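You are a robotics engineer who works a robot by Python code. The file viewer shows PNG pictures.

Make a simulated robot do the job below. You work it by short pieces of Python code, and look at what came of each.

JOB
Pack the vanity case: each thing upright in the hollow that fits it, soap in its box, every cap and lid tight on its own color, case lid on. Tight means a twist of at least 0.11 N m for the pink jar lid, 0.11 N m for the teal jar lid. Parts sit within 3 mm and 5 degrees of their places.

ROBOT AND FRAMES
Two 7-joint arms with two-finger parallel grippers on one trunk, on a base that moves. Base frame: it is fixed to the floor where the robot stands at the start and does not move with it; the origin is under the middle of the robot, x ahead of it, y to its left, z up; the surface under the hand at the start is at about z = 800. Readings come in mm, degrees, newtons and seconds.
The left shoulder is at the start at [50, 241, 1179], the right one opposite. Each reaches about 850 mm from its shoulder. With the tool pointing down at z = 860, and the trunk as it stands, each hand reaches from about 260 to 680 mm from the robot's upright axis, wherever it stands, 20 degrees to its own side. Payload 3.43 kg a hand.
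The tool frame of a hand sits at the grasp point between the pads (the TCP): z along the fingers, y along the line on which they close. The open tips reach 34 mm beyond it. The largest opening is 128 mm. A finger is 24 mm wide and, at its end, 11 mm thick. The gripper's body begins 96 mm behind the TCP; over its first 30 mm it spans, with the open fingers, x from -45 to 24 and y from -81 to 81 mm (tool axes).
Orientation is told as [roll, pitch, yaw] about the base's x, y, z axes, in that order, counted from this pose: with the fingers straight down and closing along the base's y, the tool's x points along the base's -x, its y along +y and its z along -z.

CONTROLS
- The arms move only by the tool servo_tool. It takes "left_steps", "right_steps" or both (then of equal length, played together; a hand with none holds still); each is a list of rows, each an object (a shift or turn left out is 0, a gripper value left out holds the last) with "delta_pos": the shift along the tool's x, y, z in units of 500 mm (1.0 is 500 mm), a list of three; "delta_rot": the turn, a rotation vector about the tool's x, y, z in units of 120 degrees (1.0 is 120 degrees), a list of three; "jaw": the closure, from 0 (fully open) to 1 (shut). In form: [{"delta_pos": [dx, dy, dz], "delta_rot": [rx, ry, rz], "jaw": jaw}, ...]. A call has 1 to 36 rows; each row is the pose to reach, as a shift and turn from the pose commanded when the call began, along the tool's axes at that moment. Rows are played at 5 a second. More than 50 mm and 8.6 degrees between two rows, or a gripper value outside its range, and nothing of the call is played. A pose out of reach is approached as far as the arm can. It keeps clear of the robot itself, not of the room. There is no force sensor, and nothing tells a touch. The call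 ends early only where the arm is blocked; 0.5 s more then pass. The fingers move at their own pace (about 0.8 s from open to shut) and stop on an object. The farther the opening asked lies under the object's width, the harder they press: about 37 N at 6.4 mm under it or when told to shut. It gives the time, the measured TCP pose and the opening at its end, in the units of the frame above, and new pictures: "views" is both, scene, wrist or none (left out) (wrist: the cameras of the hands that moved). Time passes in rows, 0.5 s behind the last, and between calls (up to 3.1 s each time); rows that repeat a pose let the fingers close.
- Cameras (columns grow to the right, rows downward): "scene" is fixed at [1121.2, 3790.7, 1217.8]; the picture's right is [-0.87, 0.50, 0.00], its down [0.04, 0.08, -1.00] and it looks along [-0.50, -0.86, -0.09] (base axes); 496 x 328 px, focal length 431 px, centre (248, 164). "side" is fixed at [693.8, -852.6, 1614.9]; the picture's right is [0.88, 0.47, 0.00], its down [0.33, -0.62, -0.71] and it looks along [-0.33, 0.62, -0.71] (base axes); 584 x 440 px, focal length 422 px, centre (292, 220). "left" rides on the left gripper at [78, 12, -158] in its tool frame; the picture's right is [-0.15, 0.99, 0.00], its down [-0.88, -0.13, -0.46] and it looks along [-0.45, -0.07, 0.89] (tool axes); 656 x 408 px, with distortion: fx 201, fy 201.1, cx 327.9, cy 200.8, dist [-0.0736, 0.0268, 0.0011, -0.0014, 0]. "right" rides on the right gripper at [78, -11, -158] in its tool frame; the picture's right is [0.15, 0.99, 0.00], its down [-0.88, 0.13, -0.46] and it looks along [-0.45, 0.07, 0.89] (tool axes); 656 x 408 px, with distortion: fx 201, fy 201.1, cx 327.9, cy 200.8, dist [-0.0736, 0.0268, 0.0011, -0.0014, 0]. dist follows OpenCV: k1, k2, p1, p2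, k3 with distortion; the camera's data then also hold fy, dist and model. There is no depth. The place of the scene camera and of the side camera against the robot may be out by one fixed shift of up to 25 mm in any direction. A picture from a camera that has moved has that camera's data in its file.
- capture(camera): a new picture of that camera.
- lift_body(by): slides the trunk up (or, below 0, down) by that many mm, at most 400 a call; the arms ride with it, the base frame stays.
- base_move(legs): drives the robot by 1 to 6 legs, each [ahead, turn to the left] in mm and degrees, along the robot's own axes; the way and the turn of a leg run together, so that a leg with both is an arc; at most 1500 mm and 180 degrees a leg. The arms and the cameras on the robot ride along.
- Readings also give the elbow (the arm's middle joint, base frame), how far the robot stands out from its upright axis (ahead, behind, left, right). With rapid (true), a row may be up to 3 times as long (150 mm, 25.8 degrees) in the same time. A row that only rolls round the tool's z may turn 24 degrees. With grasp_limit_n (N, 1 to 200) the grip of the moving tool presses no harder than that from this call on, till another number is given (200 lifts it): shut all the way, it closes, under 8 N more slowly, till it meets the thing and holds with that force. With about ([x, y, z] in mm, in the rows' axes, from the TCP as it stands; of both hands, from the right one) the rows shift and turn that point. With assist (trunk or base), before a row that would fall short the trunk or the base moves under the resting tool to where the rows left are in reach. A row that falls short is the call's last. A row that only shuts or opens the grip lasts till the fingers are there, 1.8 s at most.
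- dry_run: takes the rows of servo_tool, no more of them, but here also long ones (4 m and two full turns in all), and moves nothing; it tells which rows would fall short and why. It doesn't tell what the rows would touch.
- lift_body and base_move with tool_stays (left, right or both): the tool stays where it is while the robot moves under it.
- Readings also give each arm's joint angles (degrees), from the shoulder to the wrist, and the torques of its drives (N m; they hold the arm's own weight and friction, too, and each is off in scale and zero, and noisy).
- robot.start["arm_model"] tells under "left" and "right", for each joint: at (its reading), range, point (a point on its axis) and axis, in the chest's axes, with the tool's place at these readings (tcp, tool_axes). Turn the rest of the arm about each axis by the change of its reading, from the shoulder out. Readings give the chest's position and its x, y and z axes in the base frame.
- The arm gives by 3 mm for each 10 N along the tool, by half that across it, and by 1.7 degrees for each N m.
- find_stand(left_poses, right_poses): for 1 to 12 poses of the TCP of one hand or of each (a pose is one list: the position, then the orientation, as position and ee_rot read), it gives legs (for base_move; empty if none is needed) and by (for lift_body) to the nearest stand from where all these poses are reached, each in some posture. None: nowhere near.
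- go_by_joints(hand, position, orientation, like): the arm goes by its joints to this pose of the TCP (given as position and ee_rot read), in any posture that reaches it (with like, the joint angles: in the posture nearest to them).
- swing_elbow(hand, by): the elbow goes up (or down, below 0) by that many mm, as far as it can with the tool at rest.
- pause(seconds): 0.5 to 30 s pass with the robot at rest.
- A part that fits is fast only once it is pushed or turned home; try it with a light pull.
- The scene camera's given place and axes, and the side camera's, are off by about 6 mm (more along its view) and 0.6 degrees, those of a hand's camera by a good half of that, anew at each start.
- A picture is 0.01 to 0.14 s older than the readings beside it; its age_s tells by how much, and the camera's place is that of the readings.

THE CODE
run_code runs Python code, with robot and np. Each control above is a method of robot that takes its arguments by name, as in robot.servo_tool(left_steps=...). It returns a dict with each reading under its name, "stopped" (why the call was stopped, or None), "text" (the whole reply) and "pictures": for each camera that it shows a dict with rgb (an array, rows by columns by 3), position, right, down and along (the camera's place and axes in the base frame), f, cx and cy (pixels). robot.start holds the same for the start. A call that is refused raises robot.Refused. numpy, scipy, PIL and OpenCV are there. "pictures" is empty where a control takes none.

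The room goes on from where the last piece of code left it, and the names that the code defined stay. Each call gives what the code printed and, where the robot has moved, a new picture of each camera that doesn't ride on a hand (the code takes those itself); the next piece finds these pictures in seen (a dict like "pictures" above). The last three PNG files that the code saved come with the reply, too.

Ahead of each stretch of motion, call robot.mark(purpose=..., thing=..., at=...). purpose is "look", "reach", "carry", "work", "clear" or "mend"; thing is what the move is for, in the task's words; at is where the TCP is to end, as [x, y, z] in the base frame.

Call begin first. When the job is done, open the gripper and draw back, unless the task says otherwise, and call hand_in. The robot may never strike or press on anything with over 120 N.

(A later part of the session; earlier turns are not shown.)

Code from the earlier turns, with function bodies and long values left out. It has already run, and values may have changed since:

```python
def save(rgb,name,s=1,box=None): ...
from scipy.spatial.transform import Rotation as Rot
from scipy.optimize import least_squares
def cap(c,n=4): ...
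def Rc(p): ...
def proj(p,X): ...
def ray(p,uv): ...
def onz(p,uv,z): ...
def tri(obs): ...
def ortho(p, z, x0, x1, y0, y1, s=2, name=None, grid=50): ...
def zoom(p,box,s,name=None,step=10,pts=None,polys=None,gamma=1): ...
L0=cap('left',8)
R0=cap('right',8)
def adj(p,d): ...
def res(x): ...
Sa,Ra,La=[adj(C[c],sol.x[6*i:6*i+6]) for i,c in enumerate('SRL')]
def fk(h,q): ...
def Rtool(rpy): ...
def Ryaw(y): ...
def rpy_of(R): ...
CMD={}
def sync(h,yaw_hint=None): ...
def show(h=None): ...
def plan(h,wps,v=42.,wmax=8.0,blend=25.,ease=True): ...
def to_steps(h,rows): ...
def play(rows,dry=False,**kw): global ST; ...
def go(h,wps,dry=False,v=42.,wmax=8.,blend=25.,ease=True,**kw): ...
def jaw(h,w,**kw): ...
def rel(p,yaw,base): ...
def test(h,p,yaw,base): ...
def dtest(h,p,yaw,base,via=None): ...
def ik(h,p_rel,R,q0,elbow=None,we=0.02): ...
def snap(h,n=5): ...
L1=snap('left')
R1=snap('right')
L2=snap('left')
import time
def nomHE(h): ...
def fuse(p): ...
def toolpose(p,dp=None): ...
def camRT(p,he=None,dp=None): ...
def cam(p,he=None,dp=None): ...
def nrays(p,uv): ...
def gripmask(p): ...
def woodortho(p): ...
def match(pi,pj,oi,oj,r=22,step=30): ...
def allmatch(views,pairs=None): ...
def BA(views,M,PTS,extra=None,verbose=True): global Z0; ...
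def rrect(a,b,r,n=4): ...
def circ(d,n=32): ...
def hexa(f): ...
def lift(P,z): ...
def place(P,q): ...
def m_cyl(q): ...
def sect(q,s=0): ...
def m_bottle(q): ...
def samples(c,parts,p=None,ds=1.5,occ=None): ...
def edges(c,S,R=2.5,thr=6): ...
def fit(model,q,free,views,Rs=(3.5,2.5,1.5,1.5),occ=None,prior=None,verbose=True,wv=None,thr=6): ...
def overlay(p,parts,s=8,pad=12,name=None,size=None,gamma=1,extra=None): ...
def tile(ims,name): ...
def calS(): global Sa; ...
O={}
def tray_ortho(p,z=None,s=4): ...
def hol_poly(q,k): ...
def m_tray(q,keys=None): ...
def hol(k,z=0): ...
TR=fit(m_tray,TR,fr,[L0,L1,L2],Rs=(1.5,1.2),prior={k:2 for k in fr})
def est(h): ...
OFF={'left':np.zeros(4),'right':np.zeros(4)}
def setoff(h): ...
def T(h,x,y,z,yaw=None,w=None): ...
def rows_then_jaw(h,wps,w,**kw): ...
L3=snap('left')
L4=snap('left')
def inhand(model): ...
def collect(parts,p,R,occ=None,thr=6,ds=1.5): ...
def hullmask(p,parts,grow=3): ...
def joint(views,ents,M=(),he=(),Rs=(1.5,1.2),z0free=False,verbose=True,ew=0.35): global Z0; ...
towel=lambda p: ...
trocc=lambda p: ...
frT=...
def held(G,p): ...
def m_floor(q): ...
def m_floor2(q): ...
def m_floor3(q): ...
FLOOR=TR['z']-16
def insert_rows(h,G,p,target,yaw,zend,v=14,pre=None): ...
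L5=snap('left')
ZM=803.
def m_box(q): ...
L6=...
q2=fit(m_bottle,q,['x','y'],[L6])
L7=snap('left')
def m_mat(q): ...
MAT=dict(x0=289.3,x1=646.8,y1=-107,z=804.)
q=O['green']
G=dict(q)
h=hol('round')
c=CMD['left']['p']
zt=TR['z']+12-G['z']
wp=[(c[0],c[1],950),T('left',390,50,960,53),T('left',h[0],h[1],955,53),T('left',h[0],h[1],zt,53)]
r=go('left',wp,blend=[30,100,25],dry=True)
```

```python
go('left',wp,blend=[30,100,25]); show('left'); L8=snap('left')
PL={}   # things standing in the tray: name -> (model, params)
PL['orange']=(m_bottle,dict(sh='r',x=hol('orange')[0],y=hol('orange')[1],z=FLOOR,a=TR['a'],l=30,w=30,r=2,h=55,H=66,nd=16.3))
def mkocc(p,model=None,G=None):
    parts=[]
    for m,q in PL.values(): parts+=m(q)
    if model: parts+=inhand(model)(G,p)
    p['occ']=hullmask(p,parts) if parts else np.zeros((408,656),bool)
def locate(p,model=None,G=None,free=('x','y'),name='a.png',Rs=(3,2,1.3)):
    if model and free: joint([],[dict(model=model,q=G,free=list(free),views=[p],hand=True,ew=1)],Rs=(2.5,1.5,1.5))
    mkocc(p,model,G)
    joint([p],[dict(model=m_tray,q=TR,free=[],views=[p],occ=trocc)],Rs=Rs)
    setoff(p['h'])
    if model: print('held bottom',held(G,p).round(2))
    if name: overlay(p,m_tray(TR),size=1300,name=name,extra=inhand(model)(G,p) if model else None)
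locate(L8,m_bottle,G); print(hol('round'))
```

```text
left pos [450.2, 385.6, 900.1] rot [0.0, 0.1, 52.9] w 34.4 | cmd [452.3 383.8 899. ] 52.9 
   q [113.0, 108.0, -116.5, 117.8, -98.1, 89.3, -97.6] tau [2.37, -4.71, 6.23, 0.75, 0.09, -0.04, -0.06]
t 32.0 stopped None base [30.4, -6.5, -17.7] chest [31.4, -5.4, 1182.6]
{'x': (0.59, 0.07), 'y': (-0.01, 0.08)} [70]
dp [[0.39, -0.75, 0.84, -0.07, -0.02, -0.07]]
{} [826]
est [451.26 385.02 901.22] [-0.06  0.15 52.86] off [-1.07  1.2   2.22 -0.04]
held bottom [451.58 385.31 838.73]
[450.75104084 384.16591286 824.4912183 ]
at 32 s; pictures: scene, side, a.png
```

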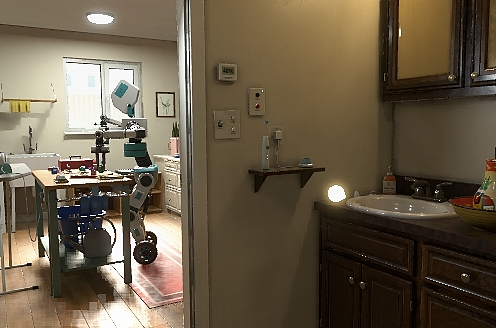

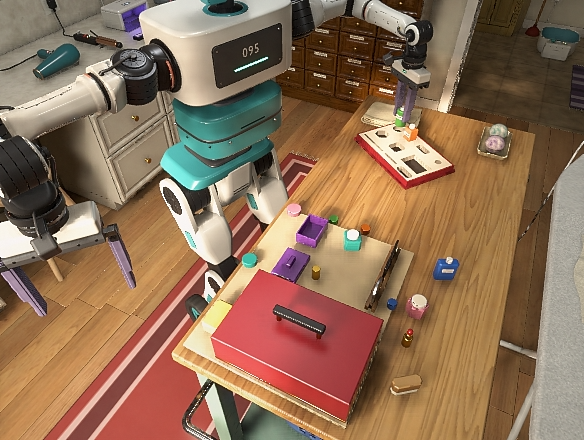

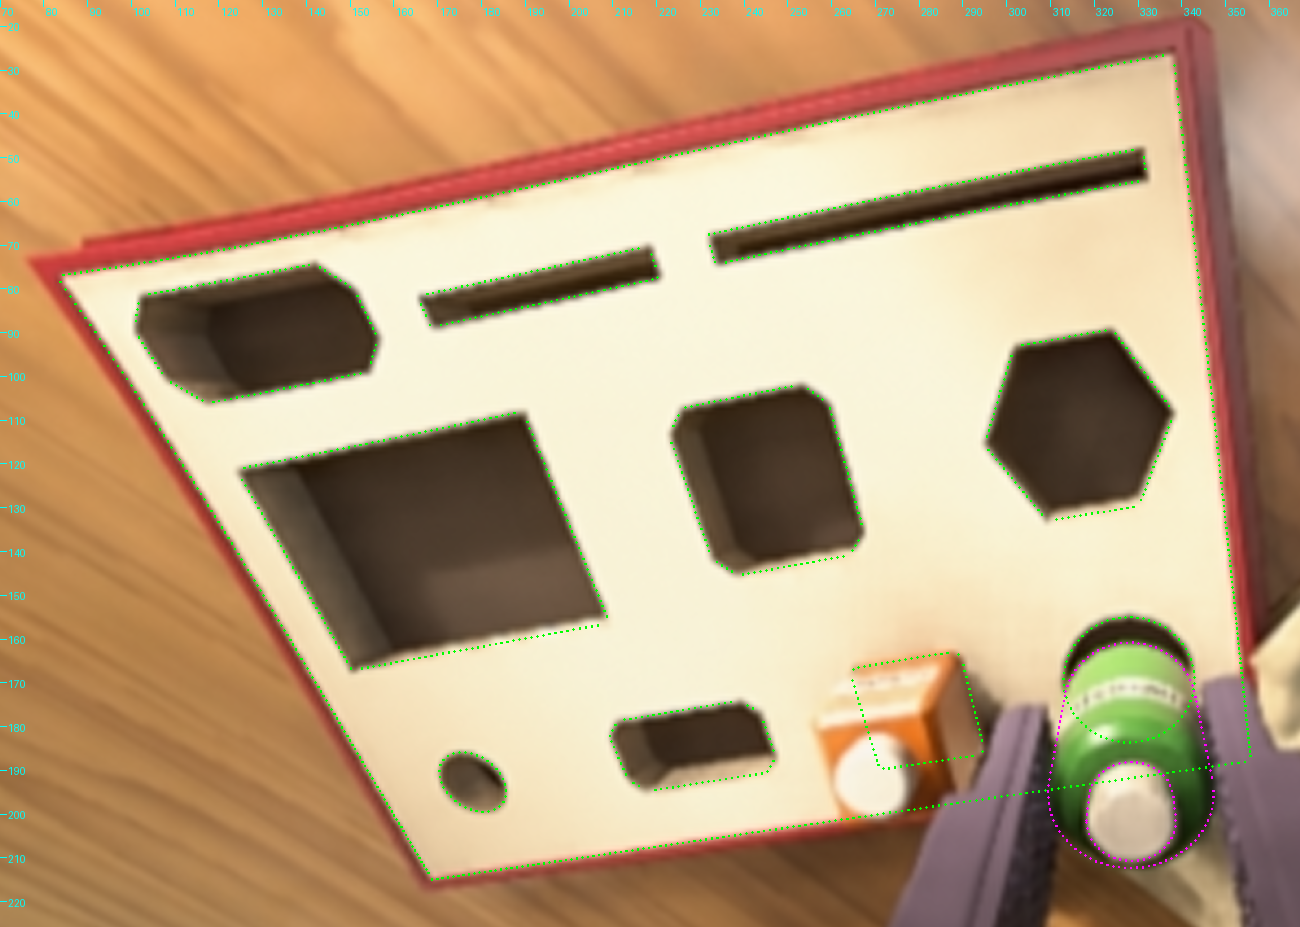

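```python
wp=insert_rows('left',G,L8,hol('round'),None,FLOOR+0.3)
go('left',wp,v=8,blend=2)
show('left'); L9=snap('left')
locate(L9,m_bottle,G,free=(),name=None)
overlay(L9,inhand(m_bottle)(G,L9),size=800,pad=45,name='a.png')
```

```text
correction [ -0.83  -1.14 -29.94] yaw 0
left pos [449.8, 383.7, 870.4] rot [0.2, 0.2, 52.9] w 34.4 | cmd [451.5 382.7 869.1] 52.9 
   q [110.2, 106.5, -120.4, 116.9, -99.9, 83.0, -96.6] tau [2.99, -3.59, 6.55, 0.36, -0.02, -0.71, -0.1]
t 33.5 stopped None base [30.3, -6.5, -17.7] chest [31.2, -5.3, 1182.6]
dp [[-0.41, -1.03, 0.87, -0.06, -0.09, -0.01]]
{} [954]
est [450.42 382.23 871.78] [ 0.09  0.17 52.9 ] off [-1.08 -0.45  2.71  0.01]
held bottom [450.6  382.6  809.29]
at 34 s; pictures: scene, side, a.png
```

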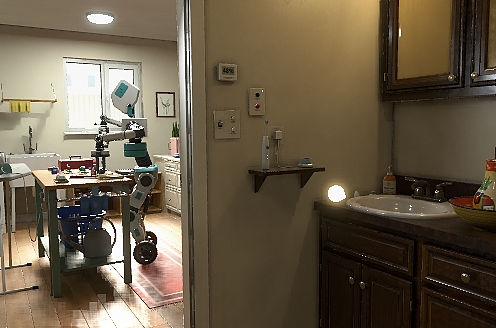

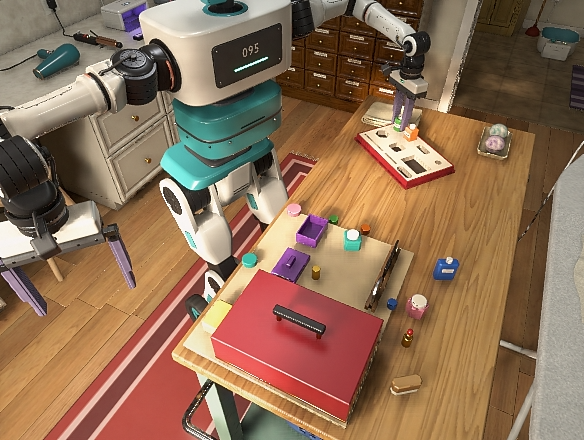

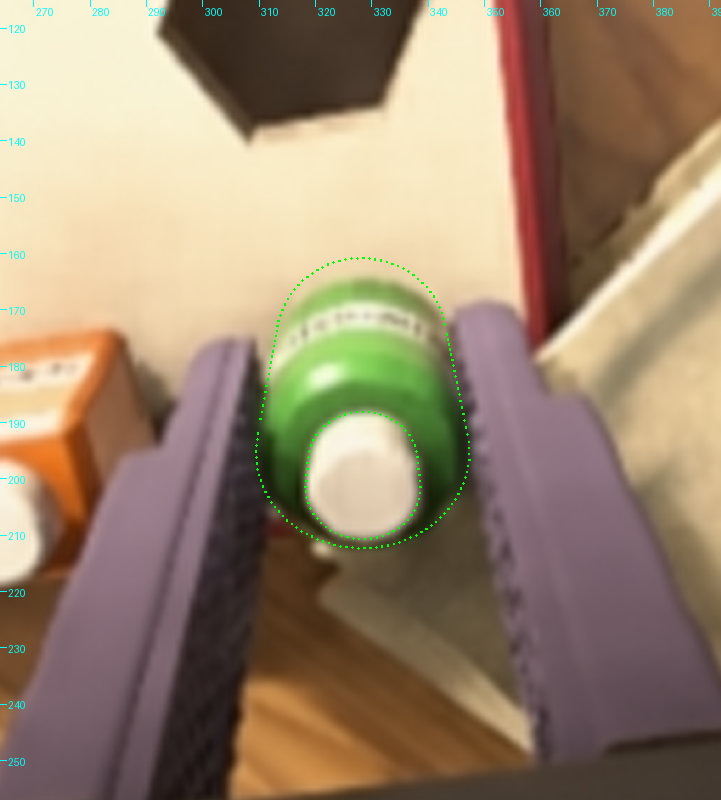

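```python
ZM=804.5
PL['green']=(m_bottle,dict(sh='c',x=hol('round')[0],y=hol('round')[1],z=FLOOR,w=34.4,h=57.5,H=67.7,nd=16.5))
def m_obox(q):
    return [('loop',place(lift(rrect(q['l']-2*q['t'],q['w']-2*q['t'],.2,2),q['h']),q))][:q.get('inner',0)]+m_box(q)
O['box']=fit(m_box,dict(x=396.5,y=-166.5,z=ZM,a=90,l=78,w=52,h=33),['x','y','a','l','w','h'],[L6,L7,L1,L0],Rs=(2,1.5))
q=O['box']; c=CMD['left']['p']
tile([overlay(p,m_box(q),size=450) for p in (L6,L1,R0)],'a.png')
robot.mark(purpose='clear',thing='green bottle',at=[c[0],c[1],945])
jaw('left',45)
OFF['left']=np.array([-1,.3,1,0.])
robot.mark(purpose='reach',thing='soap box',at=[q['x'],q['y'],900])
wp=[(c[0],c[1],955,None,45),T('left',430,100,960,70,76),T('left',q['x'],q['y'],945,90,76),T('left',q['x'],q['y'],898,90,76)]
r=go('left',wp,blend=[25,100,35],dry=True)
if 'every row' in r['text']:
    go('left',wp,blend=[25,100,35]); show('left'); L10=snap('left'); save(L10['rgb'],'b.png',2)
```

```text
{'x': 395.95, 'y': -166.51, 'a': 90.37, 'l': 74.22, 'w': 48.5, 'h': 33.6} n [66, 29, 71, 69] rms 0.81
18 rows: every row is in reach
left pos [395.8, -163.5, 898.3] rot [-0.1, -0.2, 90.2] w 75.3 | cmd [ 397.  -166.8  897. ] 90.0 
   q [98.9, 4.2, -108.5, 93.2, -81.6, 72.1, 14.3] tau [12.48, 1.13, 6.16, -1.0, 0.1, 0.01, -0.05]
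t 38.5 stopped None base [30.4, -6.5, -17.7] chest [30.3, -4.5, 1182.2]
at 38 s; pictures: scene, side, a.png, b.png
```

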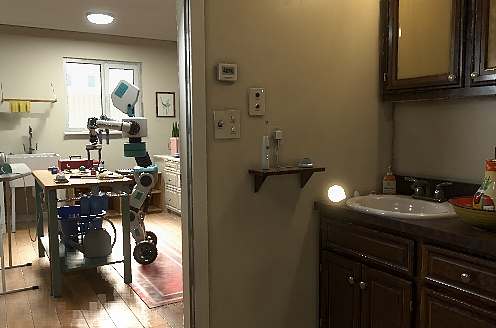

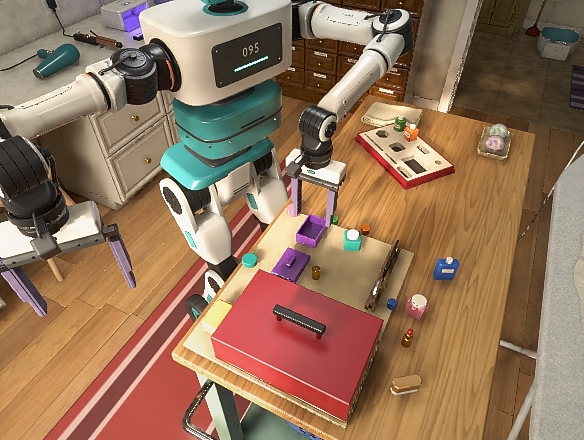

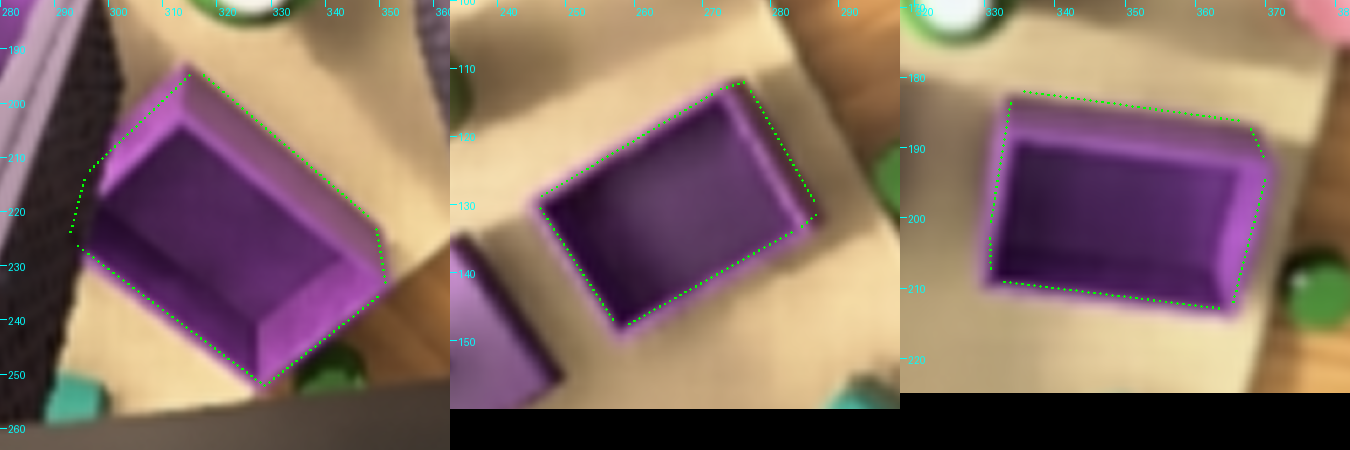

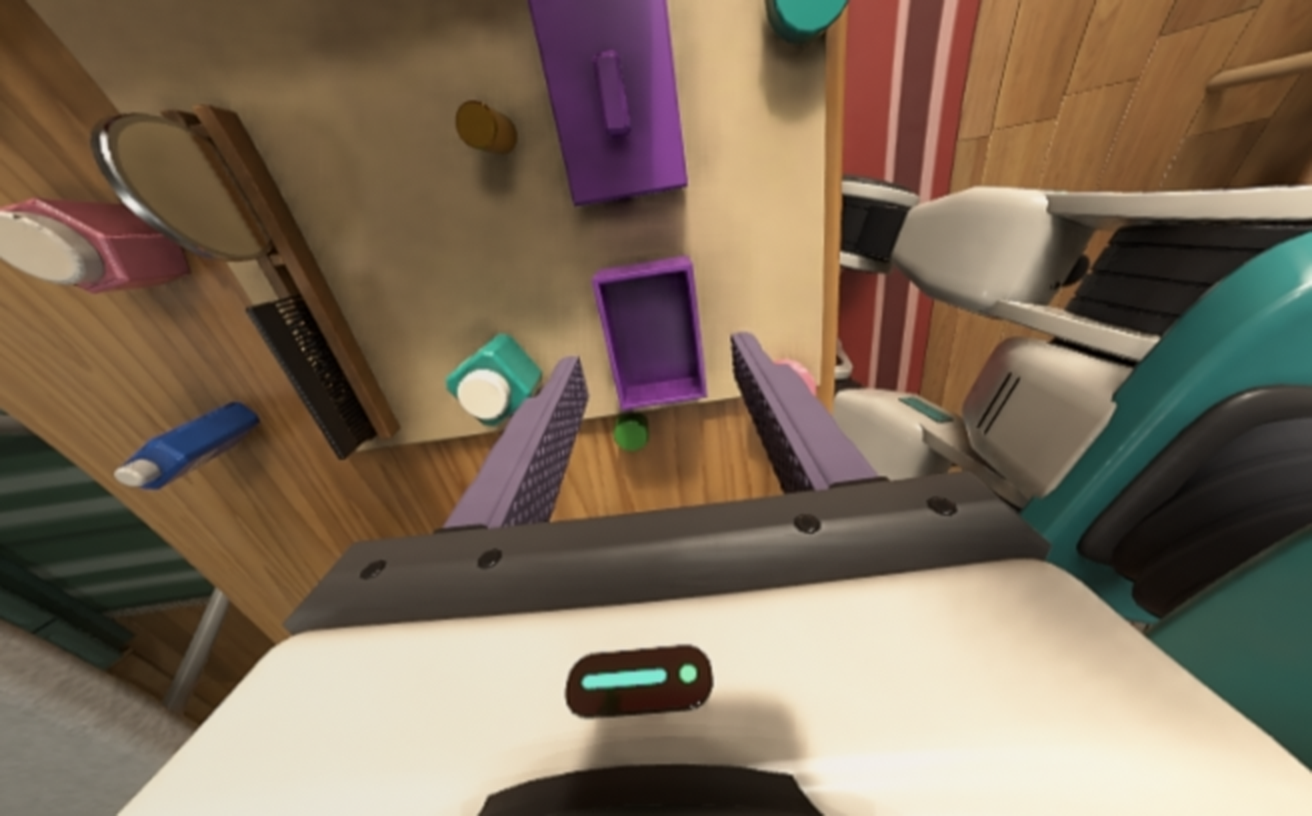

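```python
def tf_purple(a): a=np.asarray(a,np.float32); x=np.clip((a[...,2]-a[...,1])/(a.sum(2)+30)*1000,-90,90); return np.repeat(x[...,None],3,2)*.6
def tf_chroma(a): a=np.asarray(a,np.float32); return a/(a.sum(2,keepdims=True)+40)*600
TF=[None]
_edges=edges
def edges(c,S,R=2.5,thr=6):
    if TF[0] is not None: c=dict(c); c['rgb']=TF[0](c['rgb'])
    return _edges(c,S,R,thr)
class use:
    def __init__(s,f): s.f=f
    def __enter__(s): TF[0]=s.f
    def __exit__(s,*a): TF[0]=None
q=dict(x=396.5,y=-166.5,z=ZM,a=90,l=78.5,w=52.5,h=32)
with use(tf_purple):
    joint([L10],[dict(model=m_box,q=q,free=['x','y','a','l','w','h'],views=[L10,L6,L1,L0],ds=1.5,ew=.6)],Rs=(3,2,1.5))
O['box']=q
tile([overlay(p,m_box(q),size=650) for p in (L10,L6)],'a.png'); setoff('left')
zoom(cam(L10),(0,40,215,255),6,'b.png',gamma=.7)
```

```text
dp [[0.18, 0.42, -0.38, 0.01, 0.0, 0.0]]
{'x': (397.66, 0.16), 'y': (-168.43, 0.23), 'a': (90.57, 0.18), 'l': (79.5, 0.43), 'w': (53.6, 0.21), 'h': (35.26, 0.63)} [150, 64, 79, 74]
est [ 396.42 -163.07  898.2 ] [-3.000e-02 -1.900e-01  9.015e+01] off [-0.54  3.74  1.2   0.15]
at 38 s; pictures: a.png, b.png
```

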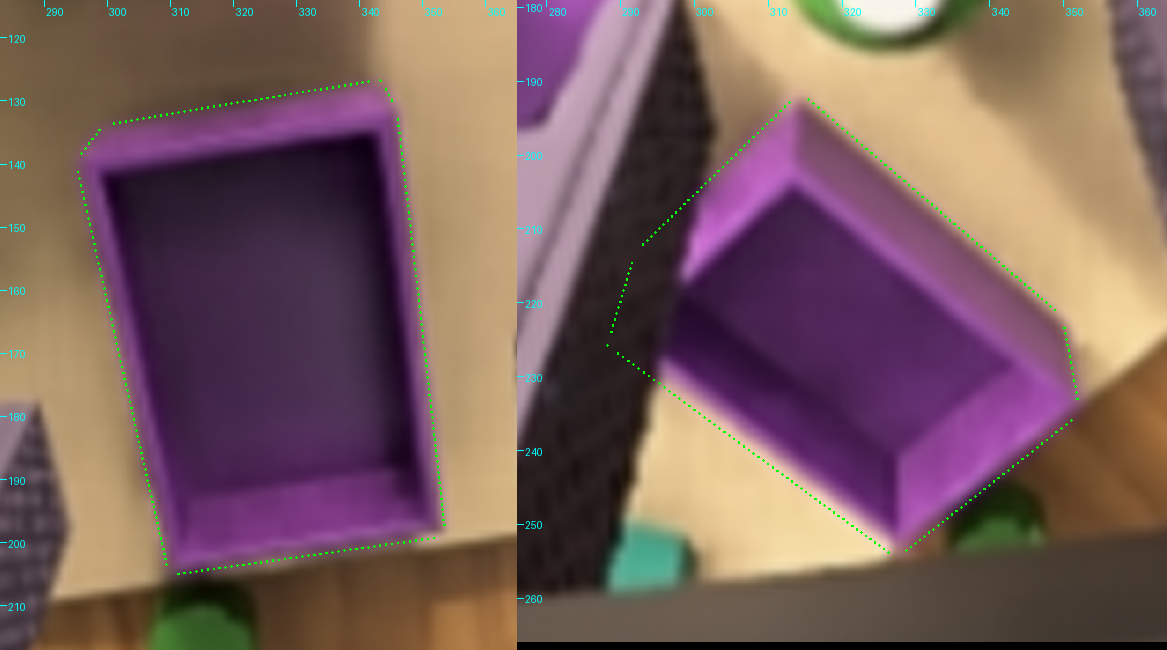

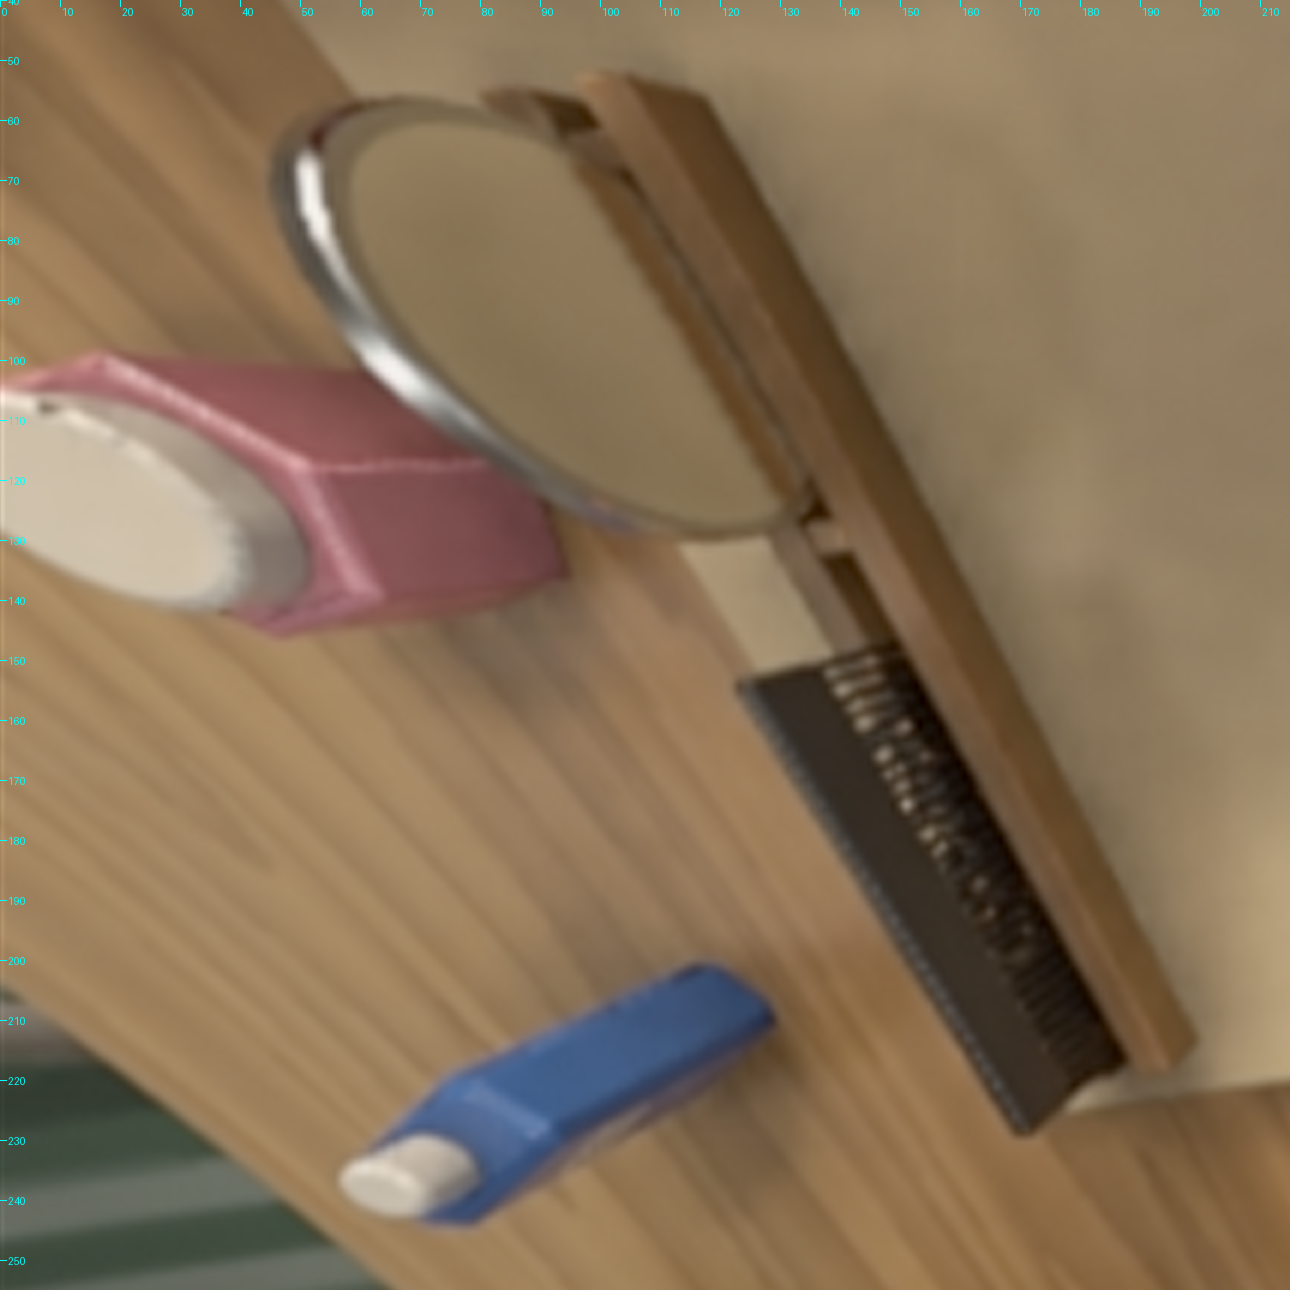

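```python
robot.mark(purpose='reach',thing='soap box',at=[q['x'],q['y'],859])
play({'left':rows_then_jaw('left',[T('left',q['x'],q['y'],885,q['a'],72),T('left',q['x'],q['y'],859,q['a'],68)],0,v=25)},grasp_limit_n=20)
show('left'); L11=snap('left')
joint([L11],[dict(model=m_mat,q=MAT,free=[],views=[L11])],Rs=(2.5,1.5)); setoff('left')
def m_boxrim(q):
    return [('loop',place(lift(rrect(q['l']-2*q['t'],q['w']-2*q['t'],.2,2),q['h']),q))]
G=dict(x=0,y=0,a=0,z=ZM-est('left')[1][2],l=78.6,w=52.6,h=34.5,t=2.5)
with use(tf_purple): joint([],[dict(model=m_box,q=G,free=['x','l','a'],views=[L11],hand=True,ew=1)],Rs=(3,2,1.5))
overlay(L11,inhand(m_box)(G,L11),size=900,pad=30,name='a.png',gamma=.7)
```

```text
left pos [397.9, -170.9, 858.8] rot [0.3, -0.3, 90.4] w 53.2 | cmd [ 398.2 -172.2  857.8] 90.4 
   q [94.5, 1.8, -111.2, 89.3, -84.7, 69.2, 13.9] tau [12.95, 0.95, 5.7, -0.8, -0.08, -0.2, -0.11]
t 40.9 stopped None base [30.4, -6.5, -17.7] chest [30.2, -4.5, 1182.2]
dp [[0.06, 0.23, 0.11, -0.03, -0.0, -0.07]]
{} [248]
est [ 397.37 -171.02  859.22] [ 0.26 -0.24 90.26] off [-0.84  1.15  1.42 -0.15]
{'x': (3.87, 0.07), 'l': (80.34, 0.14), 'a': (1.03, 0.19)} [79]
at 41 s; pictures: scene, side, a.png
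```

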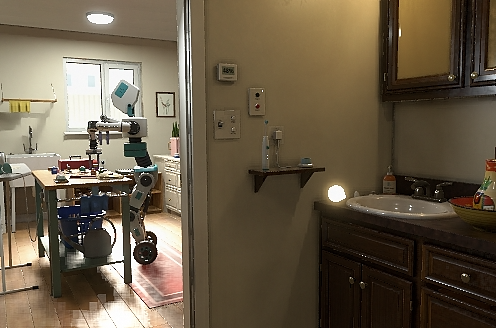

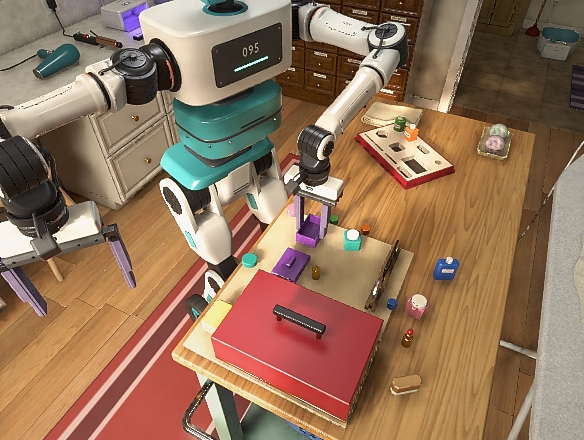

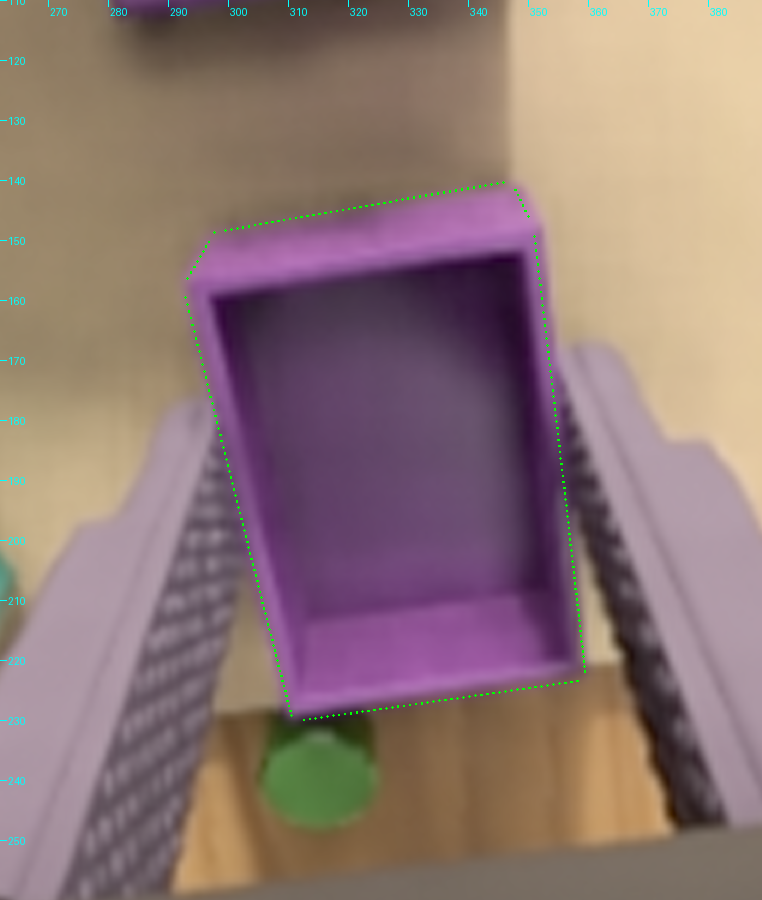

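```python
def plan(h,wps,v=42.,wmax=8.0,blend=25.,ease=True,tail=(0.6,0.33,0.14,0.04)):
    c=CMD[h]; W=[np.r_[c['p'],c['yaw'],c['w']]]
    for w in wps:
        w=list(w)+[None]*(5-len(w)); W.append(np.array([W[-1][i] if w[i] is None else w[i] for i in range(5)],float))
    W=np.array(W); k3=v/wmax
    def L(a,b): d=(b-a); return max(np.linalg.norm(d[:3]),abs(d[3])*k3,1e-6)
    pts=[W[0]]
    for i in range(1,len(W)-1):
        la,lb=L(W[i-1],W[i]),L(W[i],W[i+1]); bl=blend[i-1] if hasattr(blend,'__len__') else blend
        a=W[i]+(W[i-1]-W[i])*min(.5,bl/la); b=W[i]+(W[i+1]-W[i])*min(.5,bl/lb)
        for t in np.linspace(0,1,12): pts.append((1-t)**2*a+2*t*(1-t)*W[i]+t*t*b)
    pts.append(W[-1]); pts=np.array(pts)
    s=np.r_[0,np.cumsum([L(pts[i],pts[i+1]) for i in range(len(pts)-1)])]; Tt=s[-1]
    if ease:
        head=[.4,.8]; n=0
        while (sum(head)+n+sum(tail))*v<Tt: n+=1
        prof=np.r_[head,np.ones(n),tail]; ss=np.cumsum(prof)/prof.sum()*Tt
    else:
        n=max(1,int(np.ceil(Tt/v))); ss=np.arange(1,n+1)/n*Tt
    return np.stack([np.interp(ss,s,pts[:,j]) for j in range(5)],1)
def m_obox(q): return m_boxrim(q)+m_box(q)
G.update(a=0,l=79.2,w=53.2,t=2.6)
joint([],[dict(model=m_boxrim,q=G,free=['x','y','a','l','t'],views=[L11],hand=True,ew=1)],Rs=(2,1.5,1.2))
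overlay(L11,inhand(m_obox)(G,L11),size=900,pad=30,name='a.png',gamma=.7)
```

```text
{'x': (3.97, 0.07), 'y': (0.44, 0.08), 'a': (0.32, 0.15), 'l': (81.68, 0.21), 't': (2.85, 0.08)} [76]
at 41 s; pictures: a.png
```

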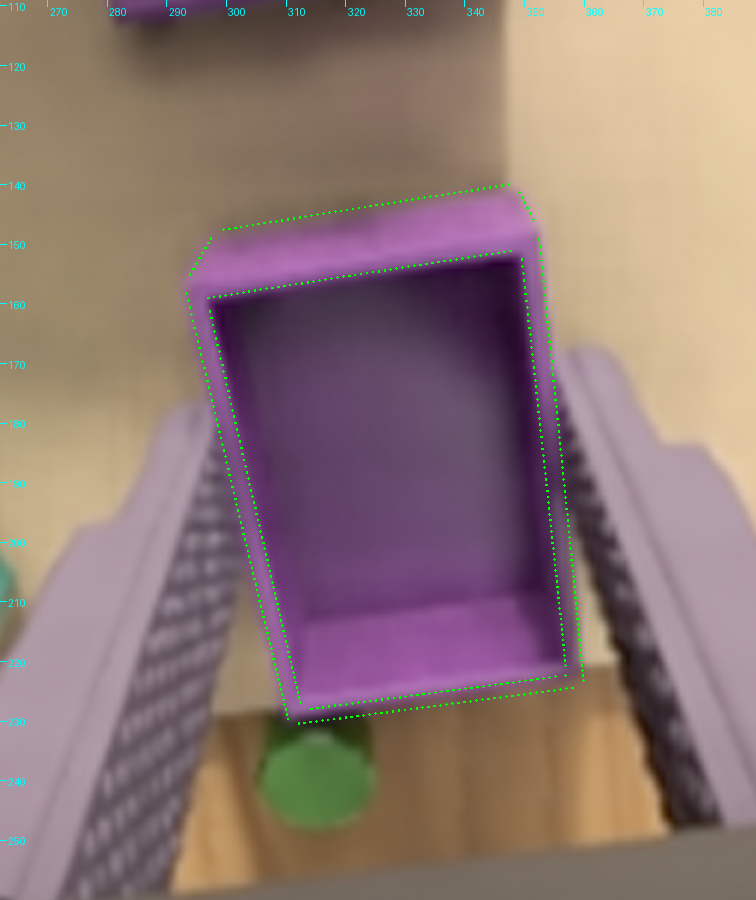

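```python
G.update(x=3.6,y=0,a=0,l=79.2,t=2.7)
def tcp_for(G,xy,zbot,yaw):
    o=Rot.from_euler('z',yaw,degrees=True).as_matrix()@np.array([G['x'],G['y'],G['z']]); return np.array([xy[0],xy[1],zbot])-o
OFF['left']=np.array([-1,.3,1.5,-0.1])
yaw=TR['a']+180; t=tcp_for(G,hol('box'),TR['z']+7,yaw); c=CMD['left']['p']
robot.mark(purpose='carry',thing='soap box to its hollow',at=list(tcp_for(G,hol('box'),FLOOR,yaw)))
wp=[(c[0],c[1],925),T('left',t[0],t[1],925,yaw),T('left',*t,yaw)]
r=go('left',wp,blend=[30,30],dry=True)
if 'every row' in r['text']:
    go('left',wp,blend=[30,30]); show('left'); L12=snap('left')
    with use(tf_purple): joint([],[dict(model=m_box,q=G,free=['x','l'],views=[L12],hand=True,ew=1)],Rs=(2,1.5))
    locate(L12,m_box,G,free=()); print(hol('box'))
```

```text
16 rows: every row is in reach
left pos [556.2, 223.8, 883.0] rot [-0.1, -0.2, 143.4] w 53.2 | cmd [557.  221.7 884.7] 143.3 
   q [105.5, 67.8, -120.9, 103.6, -88.0, 72.7, 15.3] tau [9.26, -2.12, 5.57, -0.29, -0.02, -0.1, -0.09]
t 44.4 stopped None base [30.3, -6.5, -17.7] chest [29.6, -4.1, 1182.8]
{'x': (2.23, 0.07), 'l': (79.92, 0.13)} [80]
dp [[-2.3, -0.49, 1.03, -0.01, 0.02, 0.01]]
{} [213]
est [554.04 222.75 885.02] [ 2.0000e-02 -2.2000e-01  1.4332e+02] off [-2.99  1.04  0.31  0.04]
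held bottom [552.07 224.2  830.31]
[553.14125965 224.16479431 824.4912183 ]
at 44 s; pictures: scene, side, a.png
```

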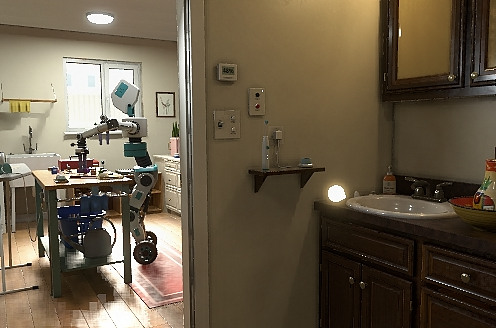

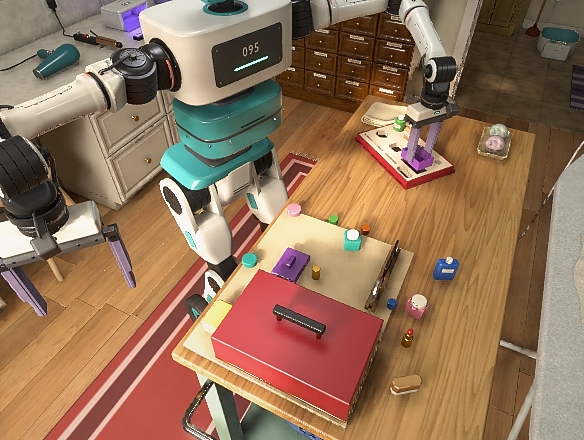

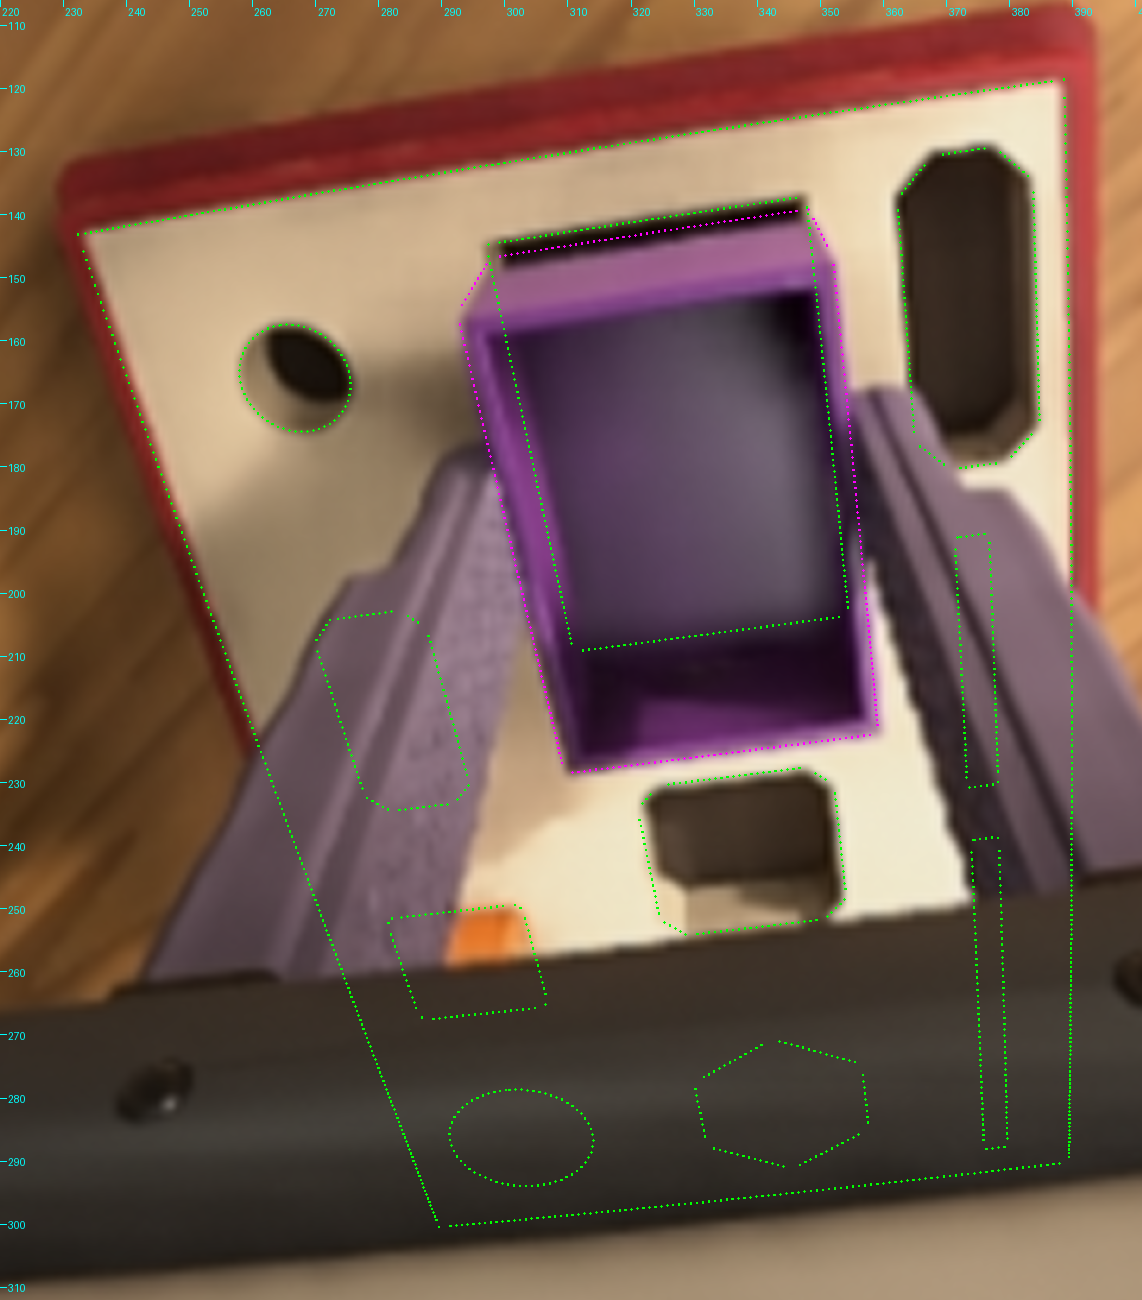

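```python
t0=time.time()
views=[L0,L1,L2,L3,L4,L5,L8,L9,L10,L11,L12]
for p,mdl in ((L10,None),(L11,None)): p['occ']=np.zeros((408,656),bool)
M=allmatch(views,pairs=lambda i,j:(j<3 or i==10) and i not in(5,7)); print([len(m['W']) for m in M])
Go=dict(sh='r',x=0,y=0,a=0,z=-65.2,l=30,w=30,r=2,h=54.5,H=66.3,nd=16.3)
Gg=dict(sh='c',x=.55,y=0,a=0,z=-62.5,w=34.4,h=57.3,H=67.5,nd=17,bb=1.8)
joint(views+[L6,L7],[dict(model=m_tray,q=TR,free=frT,views=[L0,L1,L2,L3,L4,L5,L8,L9,L12],occ=trocc,ds=3,prior={k:1 for k in frT}),dict(model=m_bottle,q=Go,free=['x'],views=[L3,L4],hand=True),dict(model=m_bottle,q=Gg,free=['x'],views=[L7,L8],hand=True),
  dict(model=m_mat,q=MAT,free=['x0','x1','y1','z'],views=[L0,L1,L2,L3,L6,L7,L10,L11],ds=4)],M,he=('left',),z0free=True)
print(time.time()-t0)
G.update(x=3.2,l=79.2,h=34.5)
joint([],[dict(model=m_obox,q=G,free=['x','h','t'],views=[L12],hand=True,ew=1)],Rs=(1.5,1.2))
setoff('left'); print(held(G,L12),hol('box'))
overlay(L12,inhand(m_obox)(G,L12),size=1100,pad=15,name='a.png',extra=m_tray(TR,['box'])[1:],gamma=.7)
```

```text
[69, 49, 49, 42, 48, 58, 20, 4, 13, 3, 3, 4, 3, 3, 48, 41, 29, 29, 16, 15, 17, 11]
HE left [ 0.38 -0.37  1.7   0.28 -0.04 -0.29] [0.3  0.17 0.61 0.03 0.03 0.04]
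Z0 799.74 0.64
dp [[0.17, -0.48, -0.14, -0.02, -0.07, 0.04], [-0.26, 0.45, -0.13, -0.03, -0.05, 0.06], [-0.05, 0.12, -0.66, 0.01, -0.02, 0.06], [0.14, -0.43, 0.03, -0.05, 0.0, -0.0], [0.24, 0.56, -0.19, -0.01, -0.03, -0.05], [0.77, -0.57, 0.24, -0.01, 0.0, -0.07], [0.66, -0.37, 0.39, -0.02, 0.03, -0.04], [-0.1, -0.6, 0.44, -0.02, 0.0, -0.0], [-0.36, -0.04, -0.26, -0.01, 0.03, -0.02], [-0.06, -0.1, -0.49, -0.03, 0.03, -0.04], [-1.15, -0.78, 0.83, -0.05, 0.03, 0.09], [-0.36, 0.15, 0.06, 0.01, 0.01, -0.01], [0.03, 0.02, 0.02, 0.0, -0.0, -0.03]]
{'a': -36.79, 'z': 824.02, 'L': 261.75, 'W': 166.21, 'cu': 0.2, 'cv': 0.57, 'round_u': -99.41, 'round_v': 54.92, 'round_w': 36.41, 'orange_u': -39.18, 'orange_v': 54.45, 'orange_w': 30.9, 'blue_u': 28.96, 'blue_v': 54.31, 'blue_w': 22.77, 'lip_u': 100.75, 'lip_v': 54.03, 'lip_w': 19.85, 'hex_u': -97.33, 'hex_v': -11.38, 'hex_w': 41.14, 'teal_u': -17.16, 'teal_v': -11.55, 'teal_w': 41.92, 'box_u': 78.37, 'box_v': -11.66, 'box_w': 54.78, 'comb_u': -71.33, 'comb_v': -63.61, 'comb_w': 6.09, 'mirror_u': 22.57, 'mirror_v': -63.59, 'mirror_w': 6.66, 'brush_u': 94.03, 'brush_v': -65.55, 'brush_w': 22.96, 'orange_l': 31.67, 'blue_l': 46.75, 'teal_l': 41.94, 'box_l': 80.34, 'comb_l': 101.04, 'mirror_l': 58.59, 'brush_l': 56.34, 'blue_r': 4.29, 'teal_r': 5.34, 'brush_r': 6.22} [235, 347, 204, 177, 583, 650, 550, 639, 110]
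{'x': (0.22, 0.4)} [51, 50]
{'x': (0.85, 0.41)} [69, 69]
{'x0': (289.49, 0.35), 'x1': (648.51, 1.04), 'y1': (-108.68, 0.42), 'z': (805.21, 0.88)} [44, 68, 0, 0, 44, 60, 99, 122]
16.358301639556885
{'x': (3.7, 0.08), 'h': (33.04, 0.18), 't': (2.55, 0.07)} [156]
est [555.19 222.45 884.82] [ 5.0000e-02 -2.0000e-01  1.4341e+02] off [-1.84  0.75  0.11  0.12]
[552.03386792 224.73864821 830.11201744] [553.3155167  224.91704391 824.01737444]
at 44 s; pictures: a.png
```

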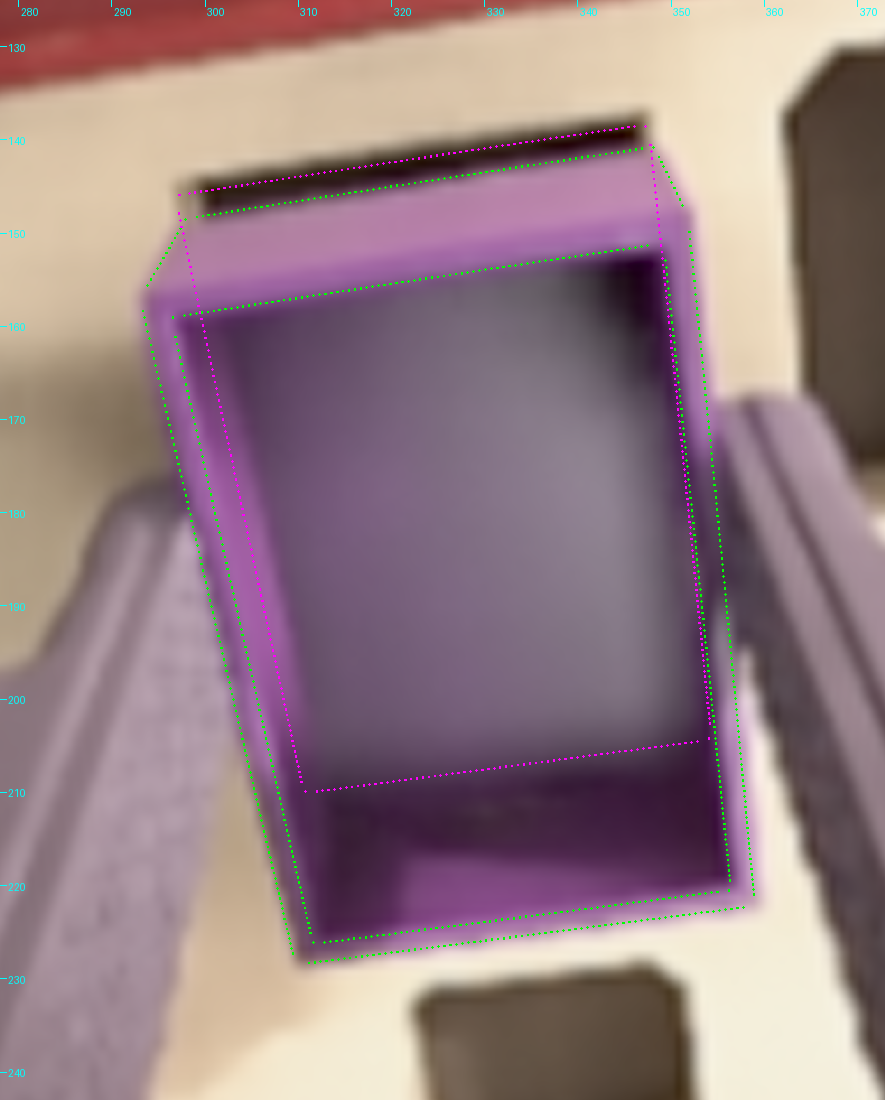

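```python
def loc(p,ents,Rs=(2.5,1.5,1.2),sp=2.,sr=.1):
    fuse(p)
    for R in Rs:
        E=[]
        for model,q,occ in ents:
            parts=model(q); ed=collect(parts,p,R,occ,ds=1.5)
            if ed is not None:
                Vx=np.vstack([v for k,v in parts]); i,j,t,n,m,w=ed; E.append((Vx[i]*(1-t)+Vx[j]*t,n,m,w))
        X,n,m,w=[np.concatenate([e[k] for e in E]) for k in range(4)]
        def res(d):
            a=((proj(cam(p,None,d),X)-m)*n).sum(1); return np.r_[np.sign(a)*np.sqrt(np.log1p((a/.4)**2)*w)*.5,d[:3]/sp,d[3:]/sr]
        s=least_squares(lambda d:res(d+p['dp']),np.zeros(6)); p['dp']=p['dp']+s.x
    a=((proj(cam(p),X)-m)*n).sum(1)
    print('loc dp',p['dp'].round(2),'sd',np.sqrt(np.diag(np.linalg.inv(s.jac.T@s.jac)))[:3].round(2),'n',len(a),'mad',np.median(np.abs(a)).round(2))
def locate(p,model=None,G=None,free=('x','y'),name='a.png',Rs=(3,2,1.3),size=1200,keys=None,pad=12):
    if model and free: joint([],[dict(model=model,q=G,free=list(free),views=[p],hand=True,ew=1)],Rs=(2.5,1.5,1.5))
    parts=[]
    for m,q in PL.values(): parts+=m(q)
    if model: parts+=inhand(model)(G,p)
    p['occ']=hullmask(p,parts,2) if parts else np.zeros((408,656),bool)
    loc(p,[(m_tray,TR,trocc(p))],Rs)
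    setoff(p['h'])
    if model: print('held bottom',held(G,p).round(2))
    if name: overlay(p,m_tray(TR) if keys is None else m_tray(TR,keys)[1:],size=size,pad=pad,name=name,extra=inhand(model)(G,p) if model else None)
locate(L12,m_obox,G,free=(),keys=['box','lip','brush','teal']); print(hol('box'))
print(L12['tcp'],L12['position'],L12['pt0'],L12['cmd']['p'])
```

```text
loc dp [-2.36  0.07  1.09 -0.01 -0.05  0.08] sd [0.15 0.15 0.29] n 324 mad 0.16
est [553.97 223.3  885.08] [-3.000e-02 -1.600e-01  1.434e+02] off [-3.05  1.6   0.37  0.11]
held bottom [550.89 225.63 830.37]
[553.3155167  224.91704391 824.01737444]
[556.2 223.8 883. ] [ 612.6  166.5 1043.1] [556.33682332 223.23514135 883.99062073] [557.02334664 221.70757977 884.71114649]
at 44 s; pictures: a.png
```

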